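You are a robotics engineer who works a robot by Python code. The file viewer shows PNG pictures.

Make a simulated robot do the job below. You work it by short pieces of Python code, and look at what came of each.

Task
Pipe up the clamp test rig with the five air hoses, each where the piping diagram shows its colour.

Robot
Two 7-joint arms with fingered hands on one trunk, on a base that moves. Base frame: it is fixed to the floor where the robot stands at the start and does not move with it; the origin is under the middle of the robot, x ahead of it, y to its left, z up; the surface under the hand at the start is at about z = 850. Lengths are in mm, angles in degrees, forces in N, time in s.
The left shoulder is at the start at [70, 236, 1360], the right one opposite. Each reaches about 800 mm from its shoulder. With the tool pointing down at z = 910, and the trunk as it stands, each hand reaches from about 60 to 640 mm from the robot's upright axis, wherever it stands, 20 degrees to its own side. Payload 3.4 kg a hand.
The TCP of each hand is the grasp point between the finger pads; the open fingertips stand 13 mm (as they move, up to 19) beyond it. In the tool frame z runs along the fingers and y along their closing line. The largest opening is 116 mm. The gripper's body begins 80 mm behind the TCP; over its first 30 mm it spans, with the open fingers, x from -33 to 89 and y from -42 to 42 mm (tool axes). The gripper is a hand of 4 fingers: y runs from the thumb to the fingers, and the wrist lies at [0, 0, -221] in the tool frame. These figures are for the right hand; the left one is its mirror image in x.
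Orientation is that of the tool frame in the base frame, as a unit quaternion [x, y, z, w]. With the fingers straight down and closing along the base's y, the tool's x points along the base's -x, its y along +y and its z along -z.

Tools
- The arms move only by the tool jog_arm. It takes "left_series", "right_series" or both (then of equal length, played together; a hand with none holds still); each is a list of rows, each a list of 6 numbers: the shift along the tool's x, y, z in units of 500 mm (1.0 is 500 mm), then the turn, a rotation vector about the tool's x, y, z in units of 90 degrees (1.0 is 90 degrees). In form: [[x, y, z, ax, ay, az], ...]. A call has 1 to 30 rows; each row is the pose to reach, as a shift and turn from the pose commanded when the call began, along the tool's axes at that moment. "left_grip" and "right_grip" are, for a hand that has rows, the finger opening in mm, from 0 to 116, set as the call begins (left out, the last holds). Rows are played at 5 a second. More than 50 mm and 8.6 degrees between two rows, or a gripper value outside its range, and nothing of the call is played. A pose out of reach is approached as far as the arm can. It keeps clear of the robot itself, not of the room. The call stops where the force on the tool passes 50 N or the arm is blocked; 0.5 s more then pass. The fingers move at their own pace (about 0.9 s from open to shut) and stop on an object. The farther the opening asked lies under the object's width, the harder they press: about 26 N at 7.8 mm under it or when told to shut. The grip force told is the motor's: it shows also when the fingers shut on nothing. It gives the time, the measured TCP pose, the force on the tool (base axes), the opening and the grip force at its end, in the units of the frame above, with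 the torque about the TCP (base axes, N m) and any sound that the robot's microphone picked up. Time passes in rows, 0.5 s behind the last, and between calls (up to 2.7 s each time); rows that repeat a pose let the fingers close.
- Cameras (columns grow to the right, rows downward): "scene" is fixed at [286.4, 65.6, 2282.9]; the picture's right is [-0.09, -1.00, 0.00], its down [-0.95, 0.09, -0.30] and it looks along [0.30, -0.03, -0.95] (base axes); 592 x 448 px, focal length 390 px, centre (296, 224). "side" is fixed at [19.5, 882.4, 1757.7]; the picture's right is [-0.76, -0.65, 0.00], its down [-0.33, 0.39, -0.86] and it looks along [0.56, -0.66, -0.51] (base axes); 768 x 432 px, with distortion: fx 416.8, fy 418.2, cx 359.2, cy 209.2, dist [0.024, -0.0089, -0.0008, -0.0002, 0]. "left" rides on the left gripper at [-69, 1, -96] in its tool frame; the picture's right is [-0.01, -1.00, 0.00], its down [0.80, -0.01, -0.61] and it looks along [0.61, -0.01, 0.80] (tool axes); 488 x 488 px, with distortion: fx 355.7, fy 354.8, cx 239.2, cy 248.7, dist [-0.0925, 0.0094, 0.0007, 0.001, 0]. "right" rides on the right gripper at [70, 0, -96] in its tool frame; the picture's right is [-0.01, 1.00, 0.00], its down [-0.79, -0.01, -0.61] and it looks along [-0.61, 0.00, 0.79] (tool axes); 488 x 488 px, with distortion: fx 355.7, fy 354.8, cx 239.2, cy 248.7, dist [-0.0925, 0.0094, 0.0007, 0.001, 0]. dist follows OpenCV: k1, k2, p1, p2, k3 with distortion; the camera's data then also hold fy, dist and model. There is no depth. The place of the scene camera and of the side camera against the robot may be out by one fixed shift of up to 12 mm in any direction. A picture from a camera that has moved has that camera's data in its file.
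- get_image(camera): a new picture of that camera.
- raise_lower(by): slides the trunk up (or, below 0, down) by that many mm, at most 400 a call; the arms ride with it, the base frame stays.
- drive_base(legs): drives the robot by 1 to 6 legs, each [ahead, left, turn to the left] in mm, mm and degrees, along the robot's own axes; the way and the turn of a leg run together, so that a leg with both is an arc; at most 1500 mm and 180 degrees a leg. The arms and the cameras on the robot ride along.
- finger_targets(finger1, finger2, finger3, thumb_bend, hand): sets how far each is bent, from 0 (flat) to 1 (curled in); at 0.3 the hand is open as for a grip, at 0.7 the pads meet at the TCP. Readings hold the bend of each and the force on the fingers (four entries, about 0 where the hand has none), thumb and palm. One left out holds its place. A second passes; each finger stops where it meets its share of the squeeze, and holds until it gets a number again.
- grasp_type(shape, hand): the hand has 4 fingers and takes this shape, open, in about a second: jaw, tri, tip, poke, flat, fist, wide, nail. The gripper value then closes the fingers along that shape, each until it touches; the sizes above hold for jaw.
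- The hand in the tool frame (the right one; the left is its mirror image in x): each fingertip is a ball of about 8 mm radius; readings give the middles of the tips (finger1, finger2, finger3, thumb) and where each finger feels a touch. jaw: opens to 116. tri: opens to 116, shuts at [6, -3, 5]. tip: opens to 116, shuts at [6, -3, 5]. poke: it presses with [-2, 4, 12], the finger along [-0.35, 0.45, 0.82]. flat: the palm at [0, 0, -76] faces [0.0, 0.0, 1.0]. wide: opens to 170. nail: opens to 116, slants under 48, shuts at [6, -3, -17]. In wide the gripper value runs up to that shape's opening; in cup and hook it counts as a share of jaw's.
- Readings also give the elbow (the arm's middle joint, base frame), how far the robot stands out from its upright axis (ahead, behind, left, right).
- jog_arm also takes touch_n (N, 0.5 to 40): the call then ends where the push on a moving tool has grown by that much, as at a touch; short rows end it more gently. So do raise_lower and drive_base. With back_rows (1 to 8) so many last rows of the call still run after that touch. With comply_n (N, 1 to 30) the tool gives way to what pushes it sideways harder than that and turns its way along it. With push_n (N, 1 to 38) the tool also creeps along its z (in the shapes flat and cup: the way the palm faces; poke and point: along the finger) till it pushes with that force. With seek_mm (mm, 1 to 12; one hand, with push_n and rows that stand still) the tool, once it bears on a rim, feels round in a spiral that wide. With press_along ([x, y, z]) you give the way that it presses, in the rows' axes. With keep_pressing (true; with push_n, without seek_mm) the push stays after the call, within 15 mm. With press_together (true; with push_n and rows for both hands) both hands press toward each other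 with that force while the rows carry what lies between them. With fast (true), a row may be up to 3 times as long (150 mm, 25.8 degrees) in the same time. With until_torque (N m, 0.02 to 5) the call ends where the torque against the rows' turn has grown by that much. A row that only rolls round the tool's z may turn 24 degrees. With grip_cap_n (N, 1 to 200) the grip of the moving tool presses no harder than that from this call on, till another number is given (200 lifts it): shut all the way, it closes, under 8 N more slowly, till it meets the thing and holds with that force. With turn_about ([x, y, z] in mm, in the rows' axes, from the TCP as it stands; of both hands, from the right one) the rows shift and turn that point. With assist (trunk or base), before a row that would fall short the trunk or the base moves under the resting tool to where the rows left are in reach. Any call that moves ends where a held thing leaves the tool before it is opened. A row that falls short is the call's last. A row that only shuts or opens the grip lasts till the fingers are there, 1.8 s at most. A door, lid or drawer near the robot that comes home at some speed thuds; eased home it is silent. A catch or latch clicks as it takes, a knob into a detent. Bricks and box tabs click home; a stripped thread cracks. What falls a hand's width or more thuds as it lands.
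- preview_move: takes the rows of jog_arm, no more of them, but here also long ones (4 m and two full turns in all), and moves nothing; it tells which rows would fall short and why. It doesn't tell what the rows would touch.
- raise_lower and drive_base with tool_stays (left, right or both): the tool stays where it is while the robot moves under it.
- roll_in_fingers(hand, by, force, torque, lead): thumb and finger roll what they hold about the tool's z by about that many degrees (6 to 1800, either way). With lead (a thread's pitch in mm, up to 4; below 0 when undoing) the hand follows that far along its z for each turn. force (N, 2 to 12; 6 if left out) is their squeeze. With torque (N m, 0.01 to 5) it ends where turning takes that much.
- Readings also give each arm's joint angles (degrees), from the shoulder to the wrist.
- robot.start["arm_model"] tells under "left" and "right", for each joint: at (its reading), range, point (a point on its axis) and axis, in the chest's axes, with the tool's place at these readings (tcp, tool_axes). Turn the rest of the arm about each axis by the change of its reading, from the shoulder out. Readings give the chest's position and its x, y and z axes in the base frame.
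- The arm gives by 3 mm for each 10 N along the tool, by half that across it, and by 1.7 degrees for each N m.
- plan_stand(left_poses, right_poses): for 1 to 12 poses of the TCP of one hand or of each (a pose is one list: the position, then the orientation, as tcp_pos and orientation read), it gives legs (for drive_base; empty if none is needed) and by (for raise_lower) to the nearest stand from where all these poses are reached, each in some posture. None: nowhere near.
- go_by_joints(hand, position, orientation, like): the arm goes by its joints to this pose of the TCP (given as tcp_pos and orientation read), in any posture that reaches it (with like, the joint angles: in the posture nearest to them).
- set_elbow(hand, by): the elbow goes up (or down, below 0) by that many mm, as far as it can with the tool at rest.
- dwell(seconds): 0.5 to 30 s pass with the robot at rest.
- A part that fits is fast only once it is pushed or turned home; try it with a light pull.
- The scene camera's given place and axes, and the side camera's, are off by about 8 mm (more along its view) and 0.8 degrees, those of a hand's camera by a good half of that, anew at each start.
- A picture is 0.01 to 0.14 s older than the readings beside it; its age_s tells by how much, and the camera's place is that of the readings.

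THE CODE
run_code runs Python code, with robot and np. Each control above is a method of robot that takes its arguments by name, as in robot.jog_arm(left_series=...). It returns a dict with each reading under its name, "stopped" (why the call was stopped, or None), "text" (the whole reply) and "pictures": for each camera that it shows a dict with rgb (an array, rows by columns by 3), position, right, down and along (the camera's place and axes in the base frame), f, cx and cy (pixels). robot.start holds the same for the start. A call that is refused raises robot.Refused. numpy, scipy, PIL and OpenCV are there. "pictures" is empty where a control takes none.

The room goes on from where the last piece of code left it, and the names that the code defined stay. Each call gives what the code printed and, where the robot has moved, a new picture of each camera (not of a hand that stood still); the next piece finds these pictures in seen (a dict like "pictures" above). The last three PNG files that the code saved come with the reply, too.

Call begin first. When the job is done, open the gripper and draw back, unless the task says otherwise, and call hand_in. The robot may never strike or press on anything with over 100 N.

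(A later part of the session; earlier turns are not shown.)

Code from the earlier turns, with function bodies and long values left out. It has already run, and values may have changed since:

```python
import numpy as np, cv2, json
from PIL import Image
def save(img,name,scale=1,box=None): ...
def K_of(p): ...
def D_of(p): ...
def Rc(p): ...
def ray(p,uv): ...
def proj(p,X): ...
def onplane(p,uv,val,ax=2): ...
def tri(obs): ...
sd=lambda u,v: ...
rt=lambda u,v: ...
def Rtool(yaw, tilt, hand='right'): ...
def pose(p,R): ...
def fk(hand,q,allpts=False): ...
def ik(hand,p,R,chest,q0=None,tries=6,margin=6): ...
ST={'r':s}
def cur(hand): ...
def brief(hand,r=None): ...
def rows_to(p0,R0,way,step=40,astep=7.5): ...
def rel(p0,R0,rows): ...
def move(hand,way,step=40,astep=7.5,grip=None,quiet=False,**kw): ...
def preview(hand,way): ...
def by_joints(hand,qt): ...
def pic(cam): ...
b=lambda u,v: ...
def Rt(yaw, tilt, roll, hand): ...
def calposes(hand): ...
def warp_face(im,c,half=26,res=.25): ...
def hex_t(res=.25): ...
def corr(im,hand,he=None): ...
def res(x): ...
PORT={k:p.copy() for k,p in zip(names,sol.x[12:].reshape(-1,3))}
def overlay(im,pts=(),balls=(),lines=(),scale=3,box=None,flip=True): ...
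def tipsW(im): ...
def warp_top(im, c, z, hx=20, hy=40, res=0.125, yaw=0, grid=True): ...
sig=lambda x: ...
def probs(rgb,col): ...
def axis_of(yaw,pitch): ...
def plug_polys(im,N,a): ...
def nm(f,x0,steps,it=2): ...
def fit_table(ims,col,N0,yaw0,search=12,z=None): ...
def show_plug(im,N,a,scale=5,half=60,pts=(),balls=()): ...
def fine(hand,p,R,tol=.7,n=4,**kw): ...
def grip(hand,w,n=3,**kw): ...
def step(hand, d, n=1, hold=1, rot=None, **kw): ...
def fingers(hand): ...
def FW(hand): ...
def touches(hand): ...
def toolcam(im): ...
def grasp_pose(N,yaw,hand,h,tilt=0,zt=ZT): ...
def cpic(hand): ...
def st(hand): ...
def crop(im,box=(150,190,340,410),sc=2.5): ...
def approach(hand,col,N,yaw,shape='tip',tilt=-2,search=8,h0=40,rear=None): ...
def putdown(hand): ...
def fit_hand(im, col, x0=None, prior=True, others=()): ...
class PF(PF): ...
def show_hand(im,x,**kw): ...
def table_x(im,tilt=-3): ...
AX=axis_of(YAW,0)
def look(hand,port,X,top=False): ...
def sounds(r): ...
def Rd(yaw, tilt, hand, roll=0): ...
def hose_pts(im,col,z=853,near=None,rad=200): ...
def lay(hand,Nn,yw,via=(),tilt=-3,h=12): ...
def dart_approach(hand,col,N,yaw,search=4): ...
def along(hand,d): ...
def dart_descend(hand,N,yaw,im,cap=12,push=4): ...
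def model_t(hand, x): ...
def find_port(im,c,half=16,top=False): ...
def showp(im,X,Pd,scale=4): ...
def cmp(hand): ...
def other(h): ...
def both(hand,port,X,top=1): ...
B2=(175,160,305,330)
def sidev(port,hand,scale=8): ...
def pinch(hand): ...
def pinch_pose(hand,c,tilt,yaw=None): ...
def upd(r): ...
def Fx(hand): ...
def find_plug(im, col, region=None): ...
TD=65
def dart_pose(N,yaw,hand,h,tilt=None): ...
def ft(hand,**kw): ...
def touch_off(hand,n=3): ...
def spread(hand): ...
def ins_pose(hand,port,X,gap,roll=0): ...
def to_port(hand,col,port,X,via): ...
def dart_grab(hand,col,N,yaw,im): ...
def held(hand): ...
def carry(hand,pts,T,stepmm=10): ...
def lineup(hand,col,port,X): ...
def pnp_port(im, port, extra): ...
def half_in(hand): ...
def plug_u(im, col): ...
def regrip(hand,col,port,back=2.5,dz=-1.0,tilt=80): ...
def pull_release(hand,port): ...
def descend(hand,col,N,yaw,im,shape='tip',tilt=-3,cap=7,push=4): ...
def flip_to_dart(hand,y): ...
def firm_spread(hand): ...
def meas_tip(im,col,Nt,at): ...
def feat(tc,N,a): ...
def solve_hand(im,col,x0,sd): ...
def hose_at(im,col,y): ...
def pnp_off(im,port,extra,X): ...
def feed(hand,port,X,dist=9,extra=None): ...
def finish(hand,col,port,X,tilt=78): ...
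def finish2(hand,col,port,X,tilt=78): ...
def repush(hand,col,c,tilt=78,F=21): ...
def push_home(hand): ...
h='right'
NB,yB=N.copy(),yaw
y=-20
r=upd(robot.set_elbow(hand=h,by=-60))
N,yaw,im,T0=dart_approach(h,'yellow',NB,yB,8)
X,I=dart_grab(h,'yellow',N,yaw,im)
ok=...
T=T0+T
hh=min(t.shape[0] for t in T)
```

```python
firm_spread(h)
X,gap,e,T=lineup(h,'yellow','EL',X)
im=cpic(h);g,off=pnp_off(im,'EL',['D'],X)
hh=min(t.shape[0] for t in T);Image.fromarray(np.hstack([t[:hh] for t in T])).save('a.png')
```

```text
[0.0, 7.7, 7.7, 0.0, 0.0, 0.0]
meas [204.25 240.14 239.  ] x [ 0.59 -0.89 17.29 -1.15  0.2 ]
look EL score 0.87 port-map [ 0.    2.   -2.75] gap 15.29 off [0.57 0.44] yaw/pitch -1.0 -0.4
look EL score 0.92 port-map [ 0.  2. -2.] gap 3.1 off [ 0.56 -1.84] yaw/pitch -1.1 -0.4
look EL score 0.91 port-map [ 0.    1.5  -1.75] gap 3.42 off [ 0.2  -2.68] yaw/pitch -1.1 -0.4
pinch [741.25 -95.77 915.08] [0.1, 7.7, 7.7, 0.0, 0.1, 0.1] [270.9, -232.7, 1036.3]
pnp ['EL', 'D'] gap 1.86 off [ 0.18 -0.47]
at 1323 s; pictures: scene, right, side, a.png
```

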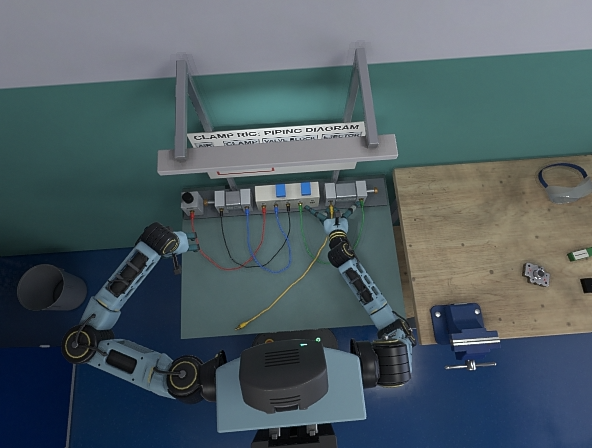

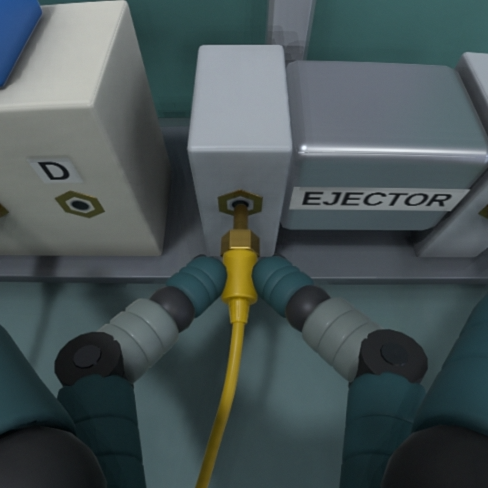

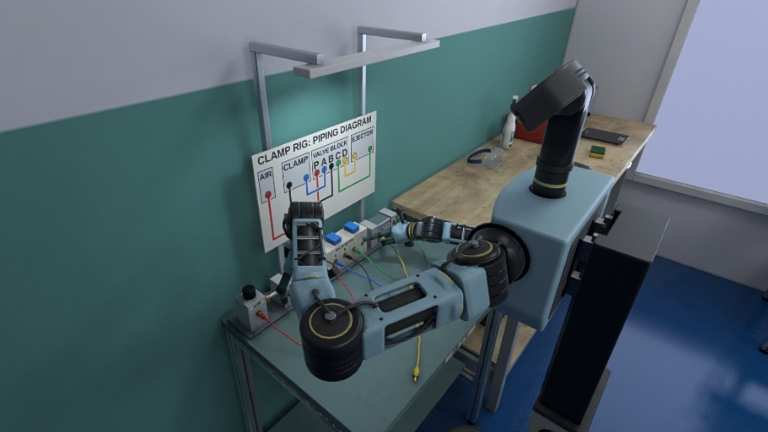

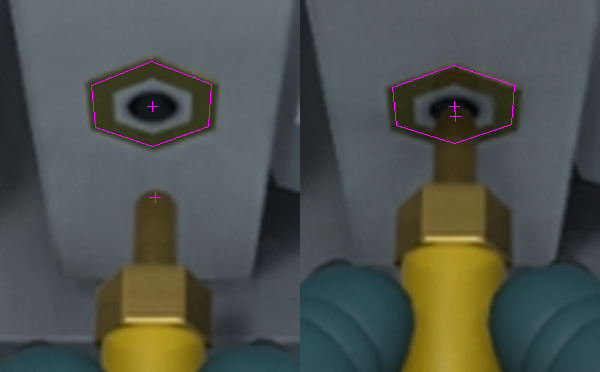

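```python
step(h,[0,.15,-.8],1,1);print(pinch(h))
g=feed(h,'EL',X,8.5,extra=['D']);print(g,ST['r']['right_finger forces'])
```

```text
[741.85 -94.77 914.08]
right t 1326.8 p [752.0, -95.9, 932.1] F [-0.8, 1.4, -0.6] T [0.03, 0.03, -0.01] w 169.3 g 7.5 stop stopped in row 11 (right hand): the force on the tool changed by as much as was asked; the commanded pose now lies on the row's line, as far along as the tool got {}
look EL score 0.92 port-map [ 0.    1.5  -1.75] gap -3.7 off [-0.48 -0.21] yaw/pitch -1.1 -0.4
pnp ['EL', 'D'] gap -4.57 off [-0.48  1.08]
-4.570919445459167 [0.1, 8.0, 7.8, 0.1, 0.0, 0.0]
at 1327 s; pictures: scene, right, side, b.png
```

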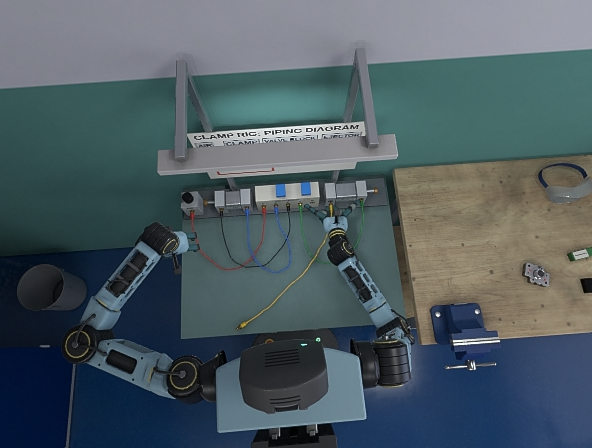

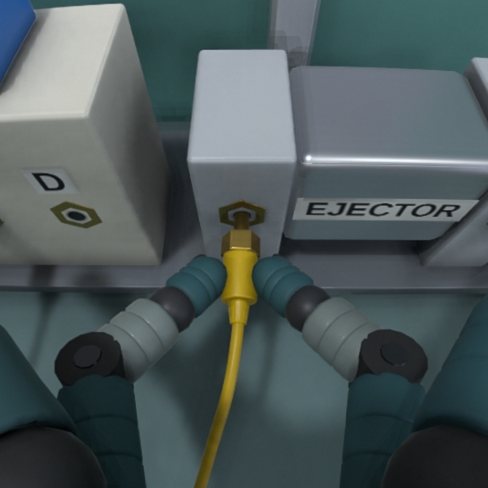

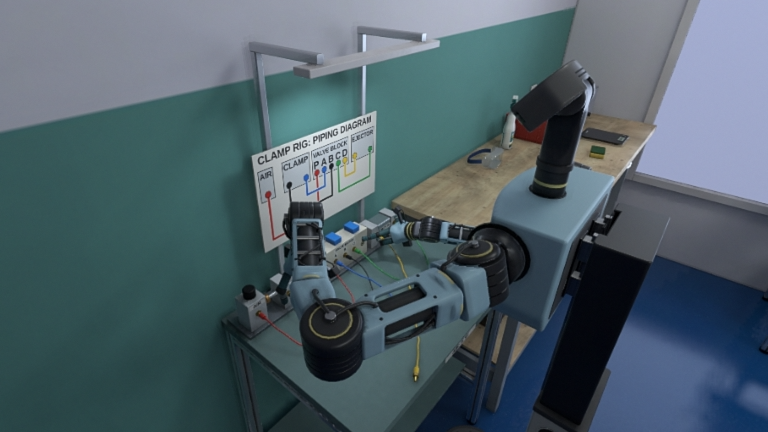

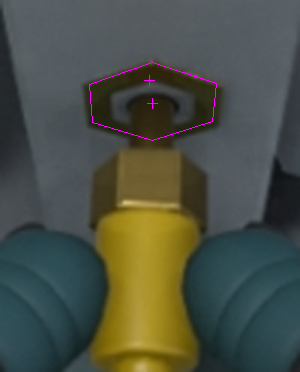

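```python
x0=cur(h)[0][0];half_in(h);dep=(pinch(h)+AX*(X[2]+14)-PORT['EL'])@AX;print('went',cur(h)[0][0]-x0,'tip depth',dep)
Image.fromarray(crop(cpic(h),B2,2.5)).save('c.png')
if dep>7: finish2(h,'yellow','EL',X,80)
```

```text
half [753.5 -94.6 931.3] [-4.3, -0.3, -0.9] False
  half [754.5 -95.  931.6] [-3.2, -0.1, -0.1] False
  half [756.9 -94.5 933.3] [-7.4, -1.0, 0.4] False
went 4.899999999999977 tip depth 9.431828270983917
dy -1.0827477707294364 pinch [752.39 -94.34 914.59] [749.25 -92.63 910.29]
above axis 0.15833333333333782 [1.3, 0.0, 0.4] [0.0, 23.6, 23.6, 0.1, 0.1, 0.0]
  push [748.6, -95.5, 930.9] [-3.4, 0.1, 0.8] [0.1, 24.2, 24.3, 0.0] None None
  push [750.2, -94.5, 930.7] [-7.7, 0.4, 0.9] [0.0, 25.2, 25.2, 0.1] None None
  push [751.0, -94.5, 931.6] [-10.9, 1.3, 0.7] [0.1, 26.2, 26.2, 0.1] None None
  push [754.6, -95.2, 931.8] [-10.5, -0.1, 0.8] [0.0, 26.6, 26.7, 0.1] snap None
  push [756.1, -94.9, 931.6] [-13.8, 0.3, 2.0] [0.1, 27.4, 27.4, 0.0] None None
  push [756.5, -94.9, 931.7] [-17.4, -0.1, 2.3] [0.0, 28.9, 28.6, 0.1] None None
  push [756.6, -95.5, 932.1] [-21.5, -0.9, 2.0] [0.0, 30.8, 29.2, 0.0] None None
  pull test -3.5 -> 6.7 moved -1.8 None
right t 1358.2 p [722.7, -94.4, 961.3] F [-0.3, 0.3, -0.4] T [0.02, -0.01, 0.02] w 50.1 g 0.0 stop None {}
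at 1358 s; pictures: scene, right, side, c.png, a.png
```

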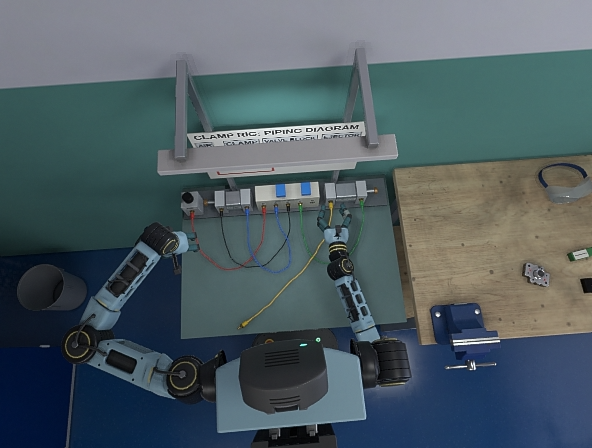

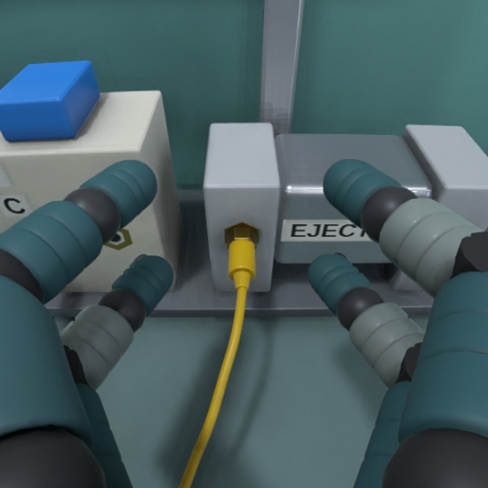

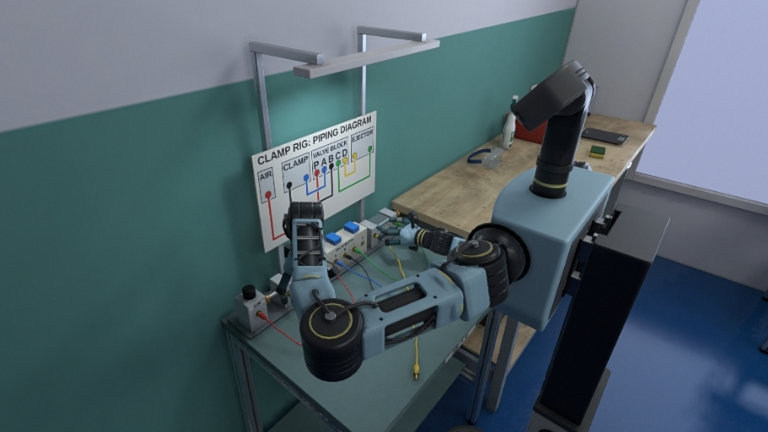

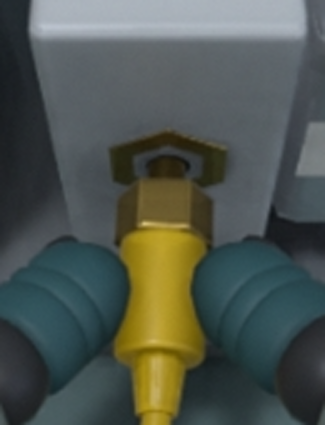

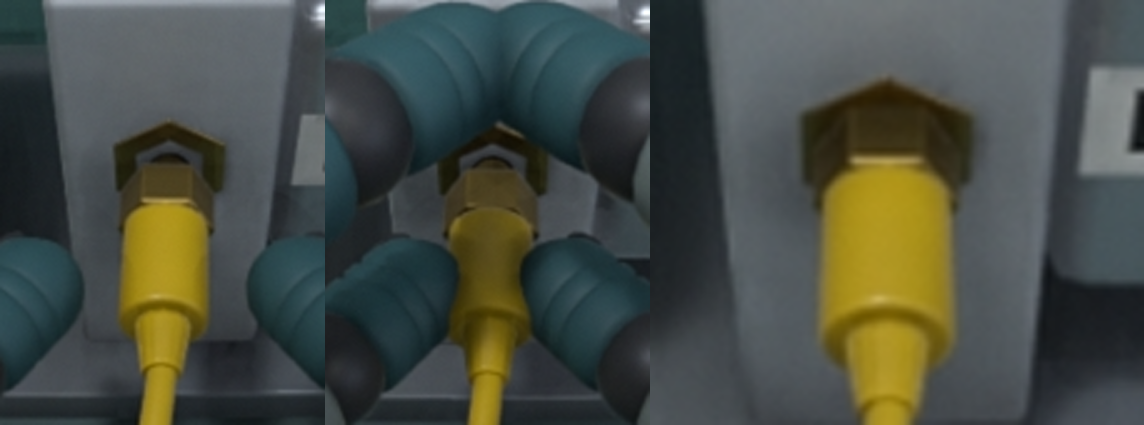

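```python
p,R=cur(h)
preview(h,[(p+[-5,-114,5],R),pinch_pose(h,PORT['ER']-AX*20,80)])
move(h,[(p+[-8,-57,10],R)],step=15);print(ST['r']['right_elbow'])
move(h,[(p+[-2,-113.5,0],R)],step=15);print(ST['r']['right_elbow'])
im=cpic(h);c=proj(im,PORT['ER'])[0].astype(int)
save(im,'a.png',5,(c[0]-50,c[1]-26,c[0]+50,c[1]+60))
```

```text
every row is in reach
right fingertips at the last pose, as now bent (base frame): [[759.0, -244.0, 950.0], [754.0, -243.0, 912.0], [755.0, -177.0, 912.0], [760.0, -178.0, 950.0]]
right t 1359.5 p [716.1, -151.9, 971.1] F [-0.4, -0.2, 0.1] T [-0.01, 0.01, 0.03] w 50.1 g 0.1 stop None {}
   err [ 1.4 -0.5 -0.2] 0.1 q [-10.6, 18.1, -11.3, 106.4, -37.8, -20.0, 144.2]
[203.7, -225.8, 1026.8]
right t 1360.8 p [720.0, -209.4, 961.0] F [-0.2, 0.0, 0.9] T [0.0, 0.05, 0.03] w 50.1 g 0.1 stop None {}
   err [-0.7 -1.5 -0.3] 0.1 q [-11.1, 24.1, -6.6, 102.6, -32.9, -14.0, 146.3]
[200.0, -253.4, 1035.3]
at 1361 s; pictures: scene, right, side, a.png
```

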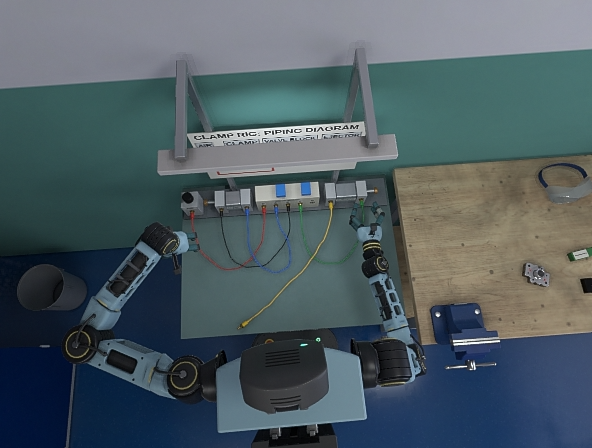

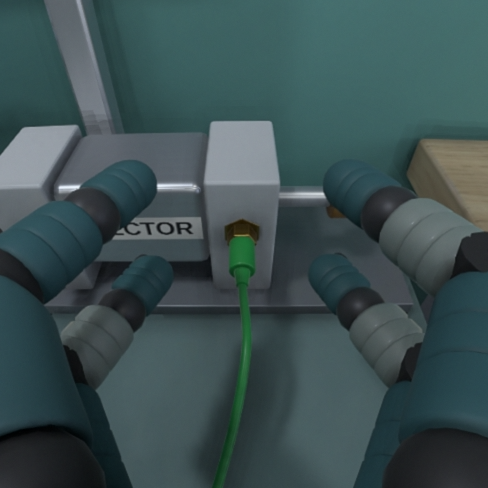

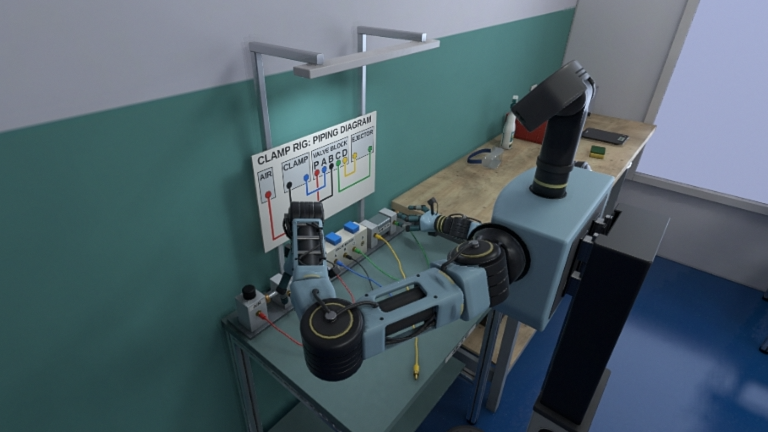

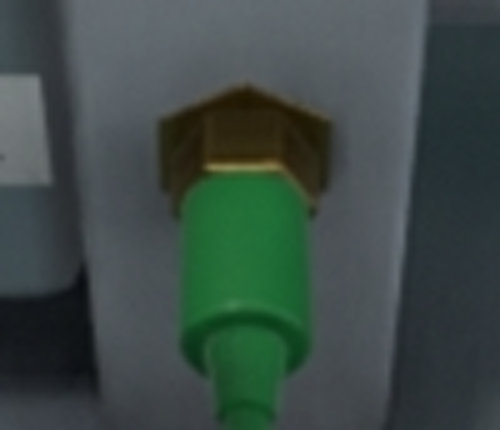

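```python
T=repush(h,'green',[752,-208.5,911.3],tilt=80,F=18)
if held(h):
    I=pull_release(h,'ER');T.append(cv2.resize(I,None,fx=T[0].shape[0]/I.shape[0],fy=T[0].shape[0]/I.shape[0])[:T[0].shape[0]])
hh=min(t.shape[0] for t in T);Image.fromarray(np.hstack([t[:hh] for t in T])).save('a.png')
```

```text
dy -2.1511227707294323 [ 754.   -206.68  912.2 ]
above axis -1.4883333333333364 [1.5, 0.7, 0.2] [0.0, 23.3, 24.1, 0.0, 0.0, 0.0]
above axis -0.28500000000000403 [1.8, -0.9, 0.4] [0.1, 23.2, 23.4, 0.0, 0.1, 0.0]
  push [751.7, -211.3, 931.8] [-4.2, 1.0, 1.2] None
  push [752.3, -209.5, 932.8] [-8.5, 0.6, 0.5] None
  push [752.7, -209.4, 932.7] [-12.1, -0.5, 1.8] None
  push [752.8, -210.5, 932.0] [-16.8, 0.8, 2.6] None
  push [753.2, -210.4, 931.9] [-19.0, 0.5, 3.5] None
  pull test -3.0 -> 8.8 moved -0.4 None
right t 1390.7 p [722.4, -207.7, 961.9] F [-0.7, 0.1, -0.9] T [0.0, 0.0, 0.01] w 49.3 g 0.0 stop None {}
at 1391 s; pictures: scene, right, side, a.png
```

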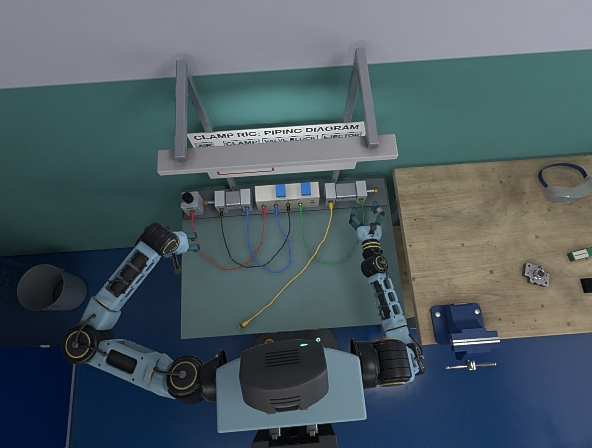

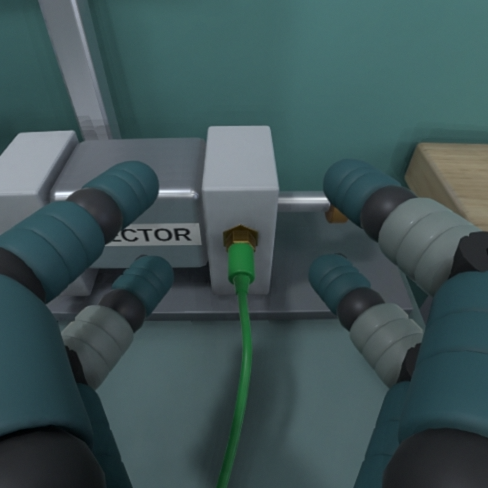

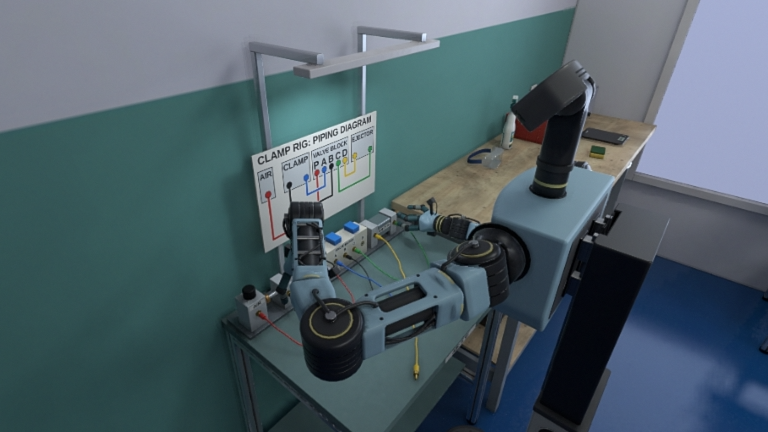

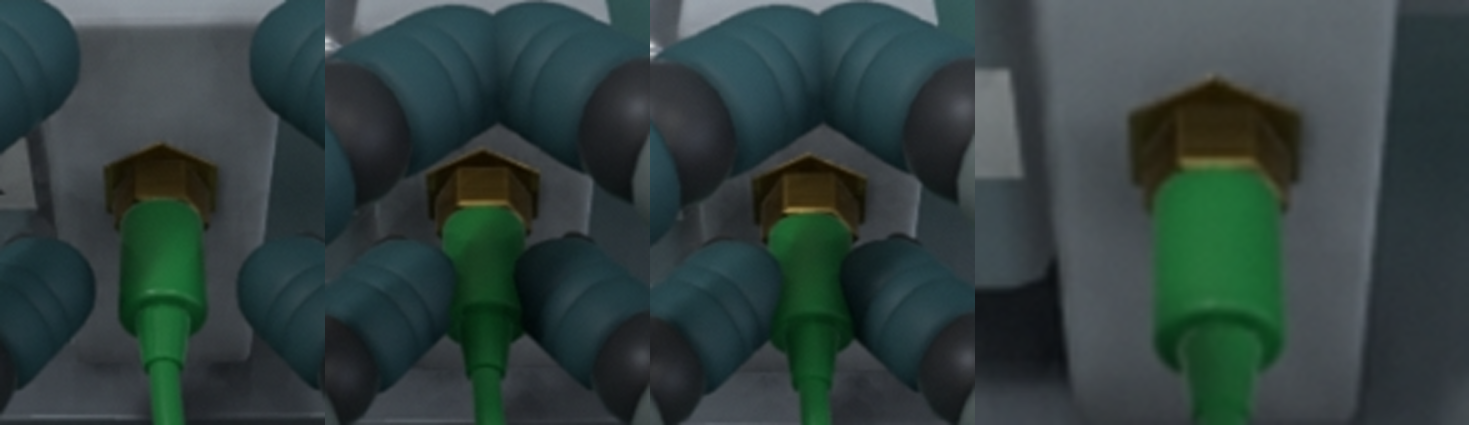

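```python
move(h,[([680,-170,1000],Rd(10,65,h))],grip=25)
r=upd(robot.drive_base(legs=[[-15,50,0]]));print(ST['r']['robot x, y, heading'],r['stopped'],cur(h)[0],ST['r']['right_elbow'])
sc=pic('scene');save(sc,'b.png',5,(200,260,330,345))
for u in [(242,326),(247,322)]: print(onplane(sc,u,857))
N0=np.array([362,250,857.])
way=[([600,30,1000],Rd(45,63,h)),([480,180,980],Rd(95,63,h)),dart_pose(N0,130,h,70),dart_pose(N0,130,h,0)]
preview(h,way)
```

```text
right t 1391.9 p [681.6, -171.4, 1000.2] F [-0.8, 0.7, -0.2] T [0.0, 0.0, -0.03] w 24.5 g 0.0 stop None {}
   err [ 1.6 -1.4  0.2] 0.2 q [-7.8, 56.8, -19.3, 121.7, 0.5, -33.6, 143.8]
[138.8, 141.1, -0.1] None [ 666.9 -124.9  999.3] [211.5, -318.1, 1131.7]
[369.98 249.9  857.  ]
[382.14 231.56 857.  ]
every row is in reach
right fingertips at the last pose, as now bent (base frame): [[376.0, 264.0, 892.0], [387.0, 252.0, 857.0], [356.0, 226.0, 857.0], [346.0, 239.0, 891.0]]
at 1394 s; pictures: scene, right, left, side, b.png
```

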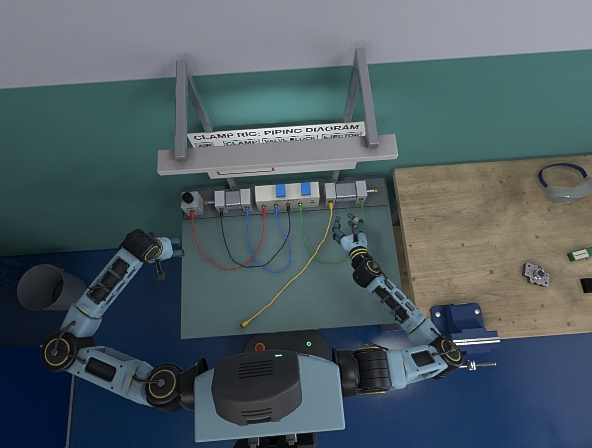

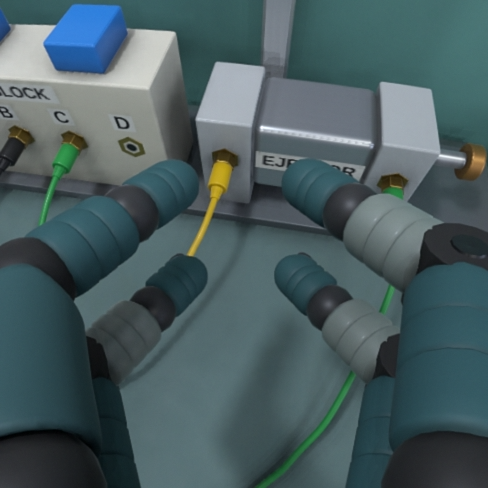

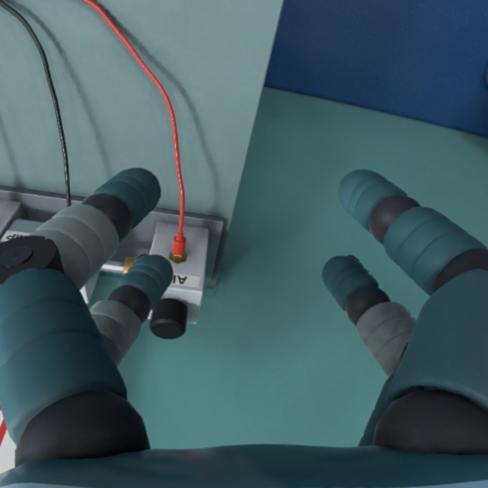

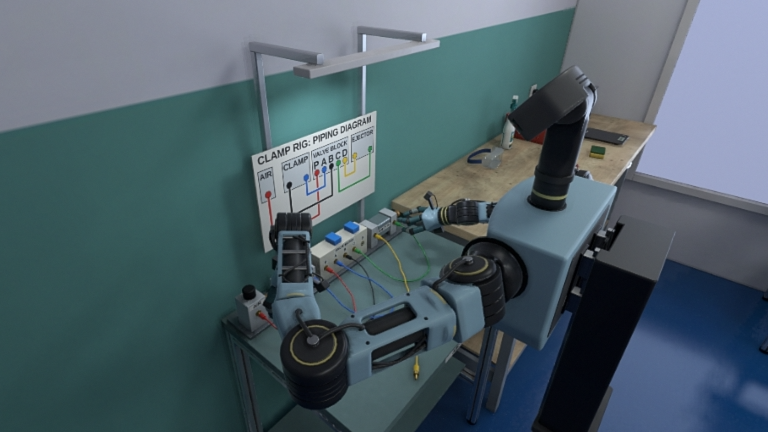

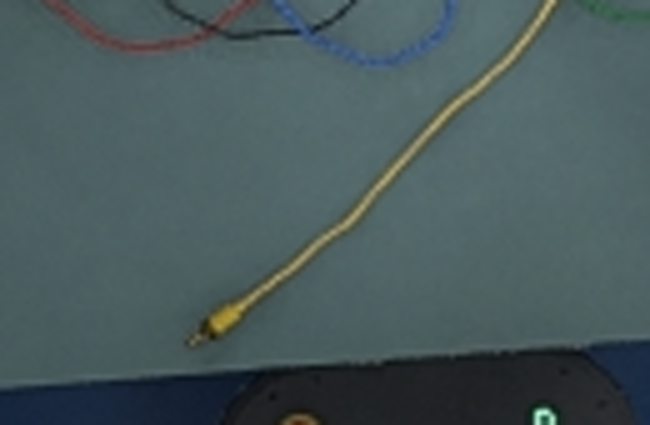

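```python
N0=np.array([360,258,857.])
for w_ in [([600,30,1000],Rd(45,63,h)),([480,180,980],Rd(95,63,h)),dart_pose(N0,125,h,70)]:
    r=move(h,[w_],step=25,astep=5);print(ST['r']['right_elbow'])
    if r['stopped']:break
im=cpic(h);N,yaw,s_=fit_table([im],'yellow',N0,125,16);print(N,yaw,s_)
Image.fromarray(show_plug(im,N,axis_of(yaw,0),half=80,scale=4)).save('a.png')
```

```text
right t 1396.7 p [598.8, 31.6, 999.8] F [0.2, 0.0, 1.1] T [-0.02, -0.03, -0.04] w 24.5 g 0.1 stop None {}
   err [-1.2  1.6 -0.2] 0.2 q [16.8, 64.5, -50.3, 125.8, 28.9, -20.0, 115.1]
[264.3, -332.6, 1164.2]
right t 1399.3 p [481.0, 179.0, 979.4] F [1.1, -0.5, -0.1] T [0.01, -0.01, 0.03] w 24.5 g 0.1 stop None {}
   err [ 1.  -1.  -0.6] 0.2 q [53.9, 48.0, -90.0, 113.2, 114.0, -26.9, 23.1]
[373.5, -279.8, 1170.6]
right t 1401.3 p [369.0, 250.1, 947.5] F [-0.5, -0.3, 0.2] T [0.03, 0.01, -0.01] w 24.5 g 0.0 stop None {}
   err [1.75 2.45 0.44] 0.3 q [50.1, 27.6, -92.5, 100.7, 117.6, -45.7, 7.0]
[400.3, -198.2, 1124.7]
[357.65 262.41 857.  ] 121.47284399191764 476.34246403659404
at 1401 s; pictures: scene, right, side, a.png
```

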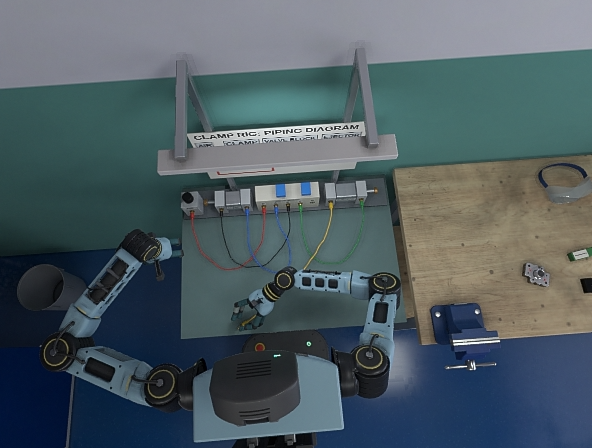

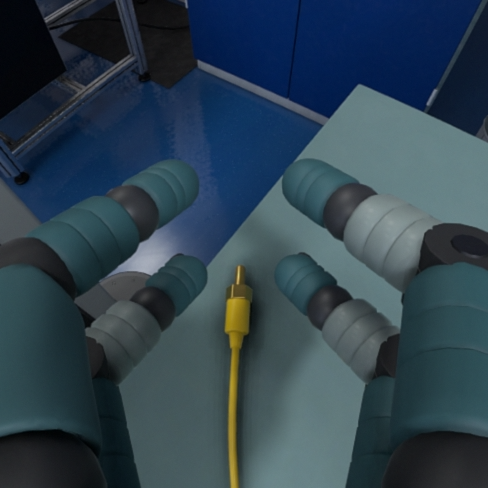

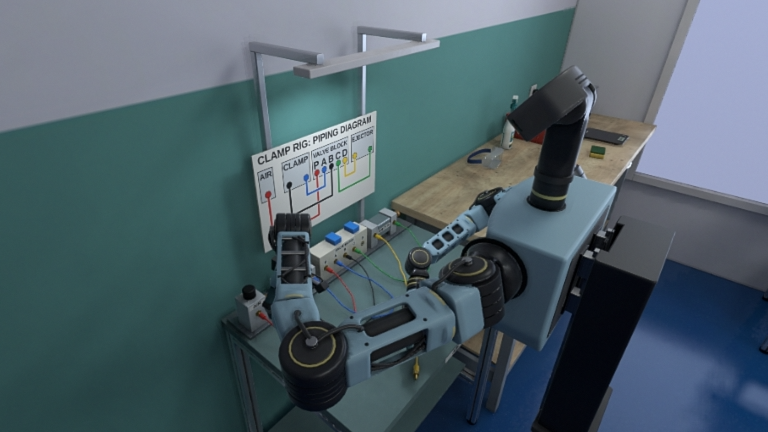

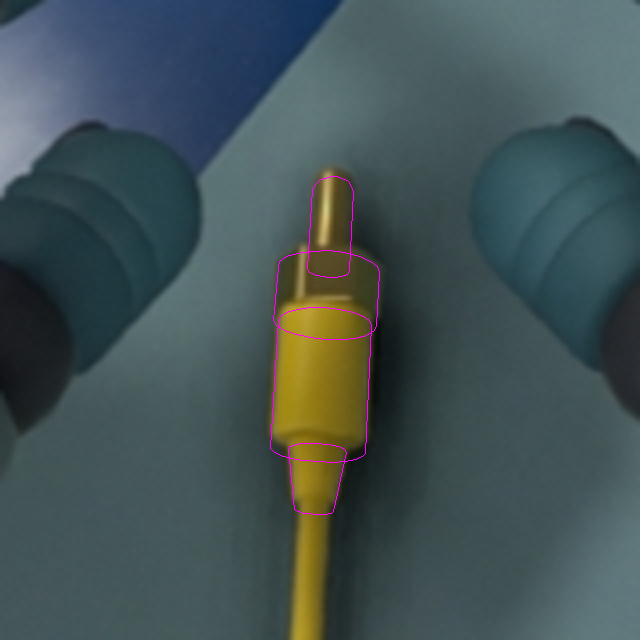

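```python
N,yaw,im,T0=dart_approach(h,'yellow',N,yaw,4)
X,I=dart_grab(h,'yellow',N,yaw,im);T=[I]
if held(h):
    ok=carry(h,[(392,240,112,12),(445,195,85,16),(490,115,55,26)],T)
    print(ST['r']['right_joint angles'],ST['r']['right_elbow'])
T=T0+T;hh=min(t.shape[0] for t in T);Image.fromarray(np.hstack([t[:hh] for t in T])).save('a.png')
```

```text
fit [356.05 261.4  857.  ] 121.2 485 elbow [384.9, -199.1, 1111.9] [45.5, 28.1, -93.3, 99.3, 115.4, -41.0, 5.0]
fit [357.45 261.44 857.  ] 121.4 478 elbow [376.4, -191.4, 1097.0] [41.8, 26.3, -92.3, 93.6, 116.3, -42.3, -0.5]
pinch [366.33 248.85 858.53] [0.0, 13.4, 12.7, 0.1, 0.0, 0.0]
meas [204.58 240.67 241.35] x [-0.11 -0.9  17.19 -0.13  0.  ]
tips above axis -0.03166666666667162 [0.0, 5.1, 5.0, 0.0, 0.0, 0.0]
(392, 240, 112, 12) [0.1, 5.0, 5.0, 0.1, 0.0, 0.0] [None, [-18.7, 6.9, 6.6], [-18.9, -5.6, 4.3], None] None None
(445, 195, 85, 16) [0.0, 4.8, 4.9, 0.0, 0.0, 0.0] [None, [-19.3, 6.5, 6.0], [-19.0, -6.4, 4.6], None] None None
(490, 115, 55, 26) [0.0, 4.7, 4.6, 0.0, 0.0, 0.1] [None, [-19.1, 6.2, 6.0], [-19.5, -5.4, 4.2], None] None None
[42.8, 57.1, -105.9, 120.6, 122.9, 25.3, 12.6] [318.2, -311.7, 1159.9]
at 1422 s; pictures: scene, right, side, a.png
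```

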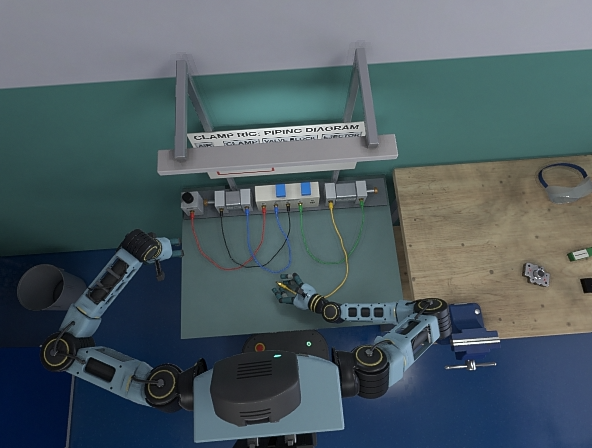

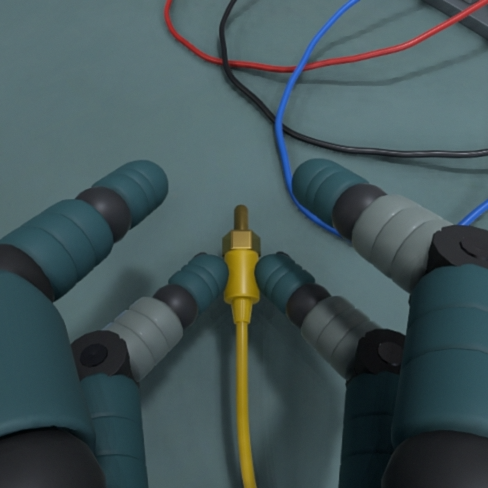

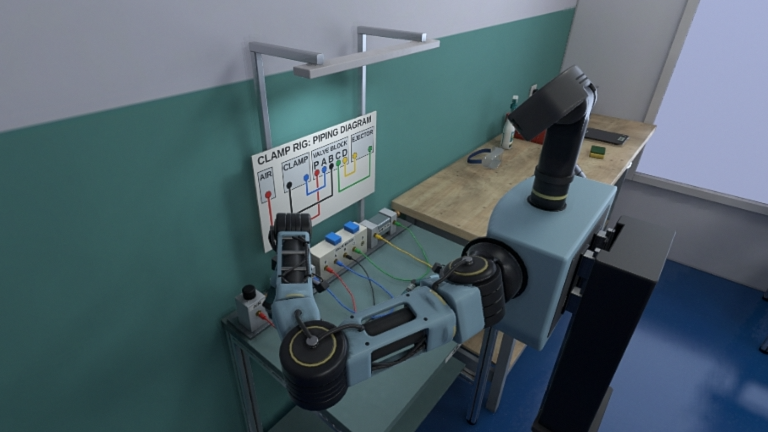

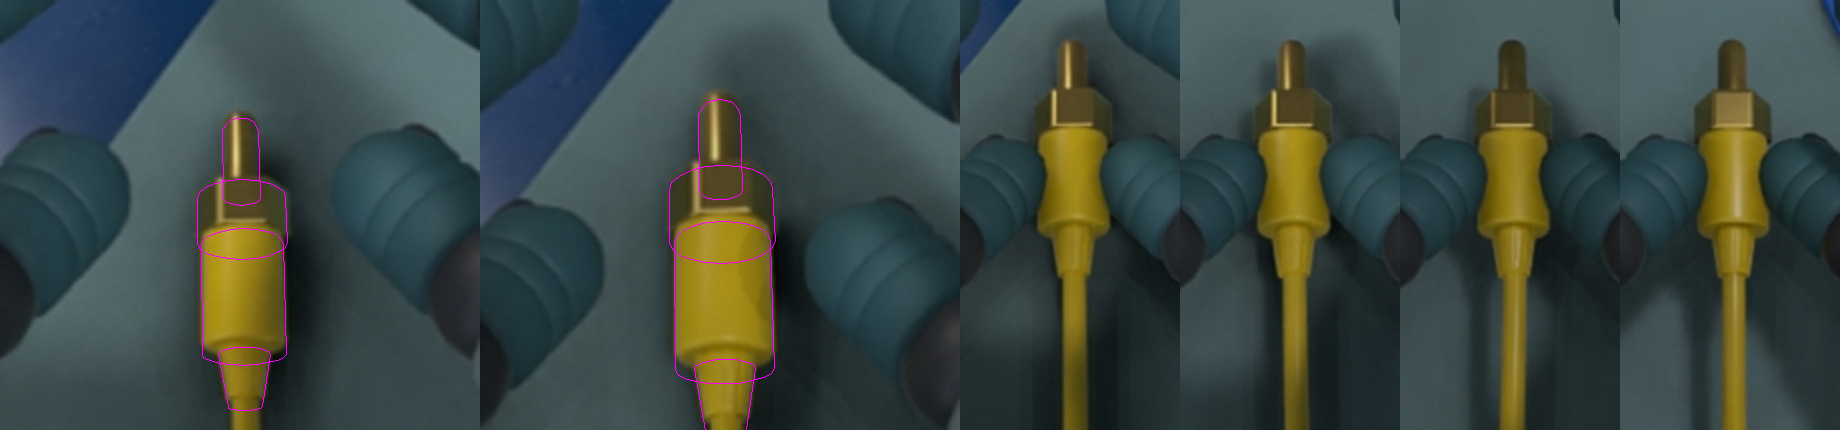

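```python
pts=[(560,25,27,36),(640,-20,6,48),(708,-28,0,54)]
way=[dart_pose(np.array([x,y,857.]),yw,h,hh) for x,y,yw,hh in pts]
preview(h,way)
preview(h,way+[ins_pose(h,'D',X,3),pinch_pose(h,PORT['D']-AX*22,78)])
q=np.array(ST['r']['right_joint angles']);ch=np.array(ST['r']['chest position'])
```

```text
every row is in reach
right fingertips at the last pose, as now bent (base frame): [[710.0, -50.0, 944.0], [693.0, -39.0, 909.0], [693.0, -15.0, 909.0], [709.0, 3.0, 944.0]]
every row is in reach
right fingertips at the last pose, as now bent (base frame): [[763.0, -51.0, 946.0], [755.0, -40.0, 909.0], [756.0, -16.0, 909.0], [764.0, 2.0, 946.0]]
at 1422 s; pictures: scene, side
```

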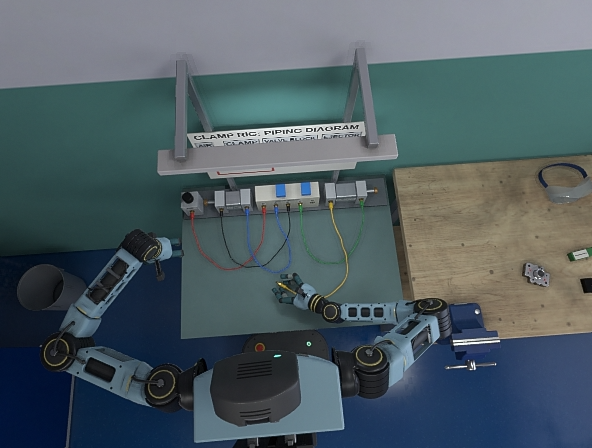

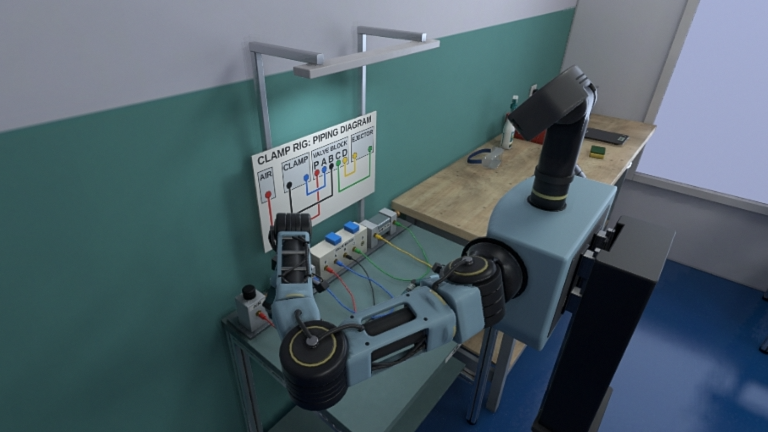

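```python
T=[]
for pt in pts:
    ok=carry(h,[pt],T);print(ST['r']['right_joint angles'],ST['r']['right_elbow'])
    if not ok:break
Image.fromarray(np.hstack(T)).save('a.png')
```

```text
(560, 25, 27, 36) [0.0, 4.6, 4.6, 0.1, 0.0, 0.1] [None, [-18.6, 6.4, 6.1], [-18.2, -6.0, 5.4], None] None None
[39.2, 61.2, -100.2, 121.9, 133.3, 45.0, 15.0] [298.6, -317.5, 1166.4]
(640, -20, 6, 48) [0.0, 4.5, 4.5, 0.1, 0.0, 0.1] [None, [-18.5, 6.1, 5.9], [-18.1, -5.9, 5.2], None] None None
[42.5, 53.7, -94.2, 116.9, 150.0, 61.5, 12.9] [328.0, -302.5, 1154.5]
(708, -28, 0, 54) [0.0, 4.4, 4.4, 0.0, 0.0, 0.0] [None, [-19.5, 6.7, 5.6], [-19.4, -5.2, 5.5], None] None None
[47.3, 46.3, -90.3, 105.2, 159.2, 60.4, 10.7] [361.1, -274.3, 1151.0]
at 1430 s; pictures: scene, right, side, a.png
```

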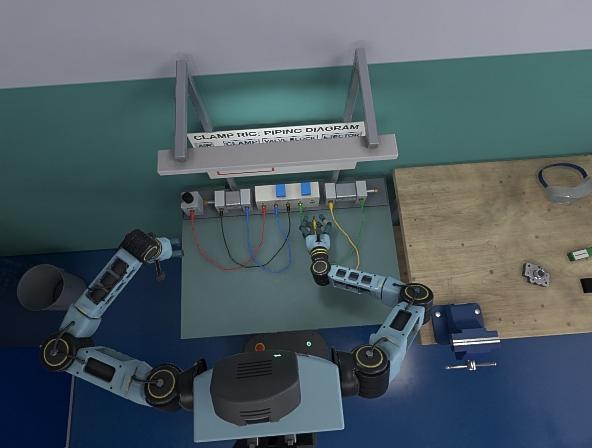

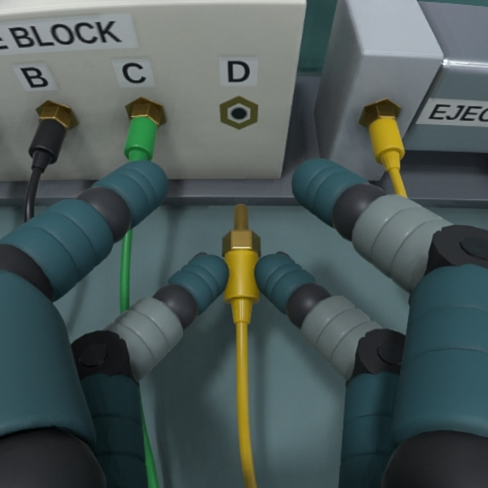

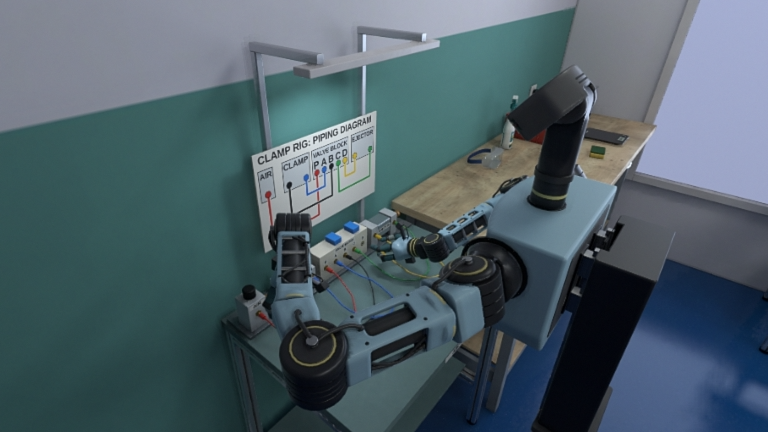

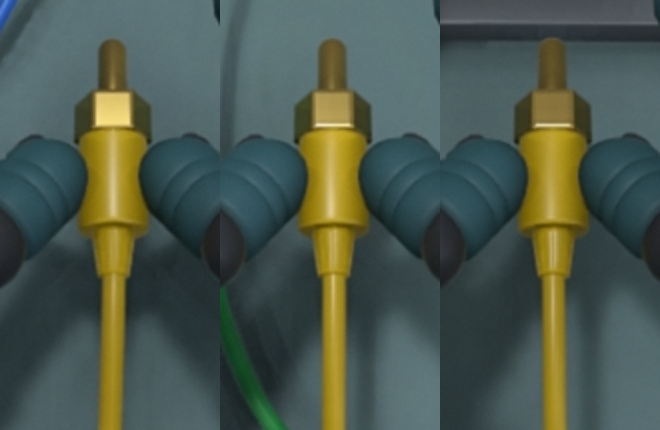

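```python
r=upd(robot.set_elbow(hand=h,by=-90));print(ST['r']['right_joint angles'],ST['r']['right_elbow'],held(h),cur(h)[0])
preview(h,[ins_pose(h,'D',X,3),pinch_pose(h,PORT['D']-AX*22,78)])
firm_spread(h)
X,gap,e,T=lineup(h,'yellow','D',X);print(ST['r']['right_joint angles'])
hh=min(t.shape[0] for t in T);Image.fromarray(np.hstack([t[:hh] for t in T])).save('a.png')
```

```text
[11.6, 35.2, -46.3, 105.1, 153.4, 49.4, -19.1] [272.9, -234.6, 1064.8] True [694.9 -28.4 931. ]
every row is in reach
right fingertips at the last pose, as now bent (base frame): [[762.0, -52.0, 948.0], [754.0, -41.0, 911.0], [755.0, -17.0, 911.0], [763.0, 1.0, 948.0]]
[0.0, 7.1, 7.1, 0.1, 0.0, 0.0]
meas [203.58 241.1  242.02] x [-0.33 -0.86 17.24 -0.04  1.21]
look D score 0.87 port-map [ 0.    1.75 -2.25] gap 15.38 off [ 2.59 -0.93] yaw/pitch -0.7 0.4
look D score 0.91 port-map [ 0.    2.25 -1.75] gap 2.52 off [-0.52 -0.78] yaw/pitch -0.7 0.4
look D score 0.91 port-map [ 0.    1.75 -1.5 ] gap 3.23 off [ 0.81 -1.9 ] yaw/pitch -0.6 0.5
look D score 0.91 port-map [ 0.    1.75 -1.25] gap 2.69 off [ 0.14 -1.83] yaw/pitch -0.7 0.5
pinch [742.79 -27.17 913.39] [0.0, 7.1, 7.1, 0.0, 0.1, 0.0] [309.1, -212.9, 1066.8]
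[20.0, 29.7, -46.6, 94.3, 158.3, 46.9, -22.6]
at 1443 s; pictures: scene, right, side, a.png
```

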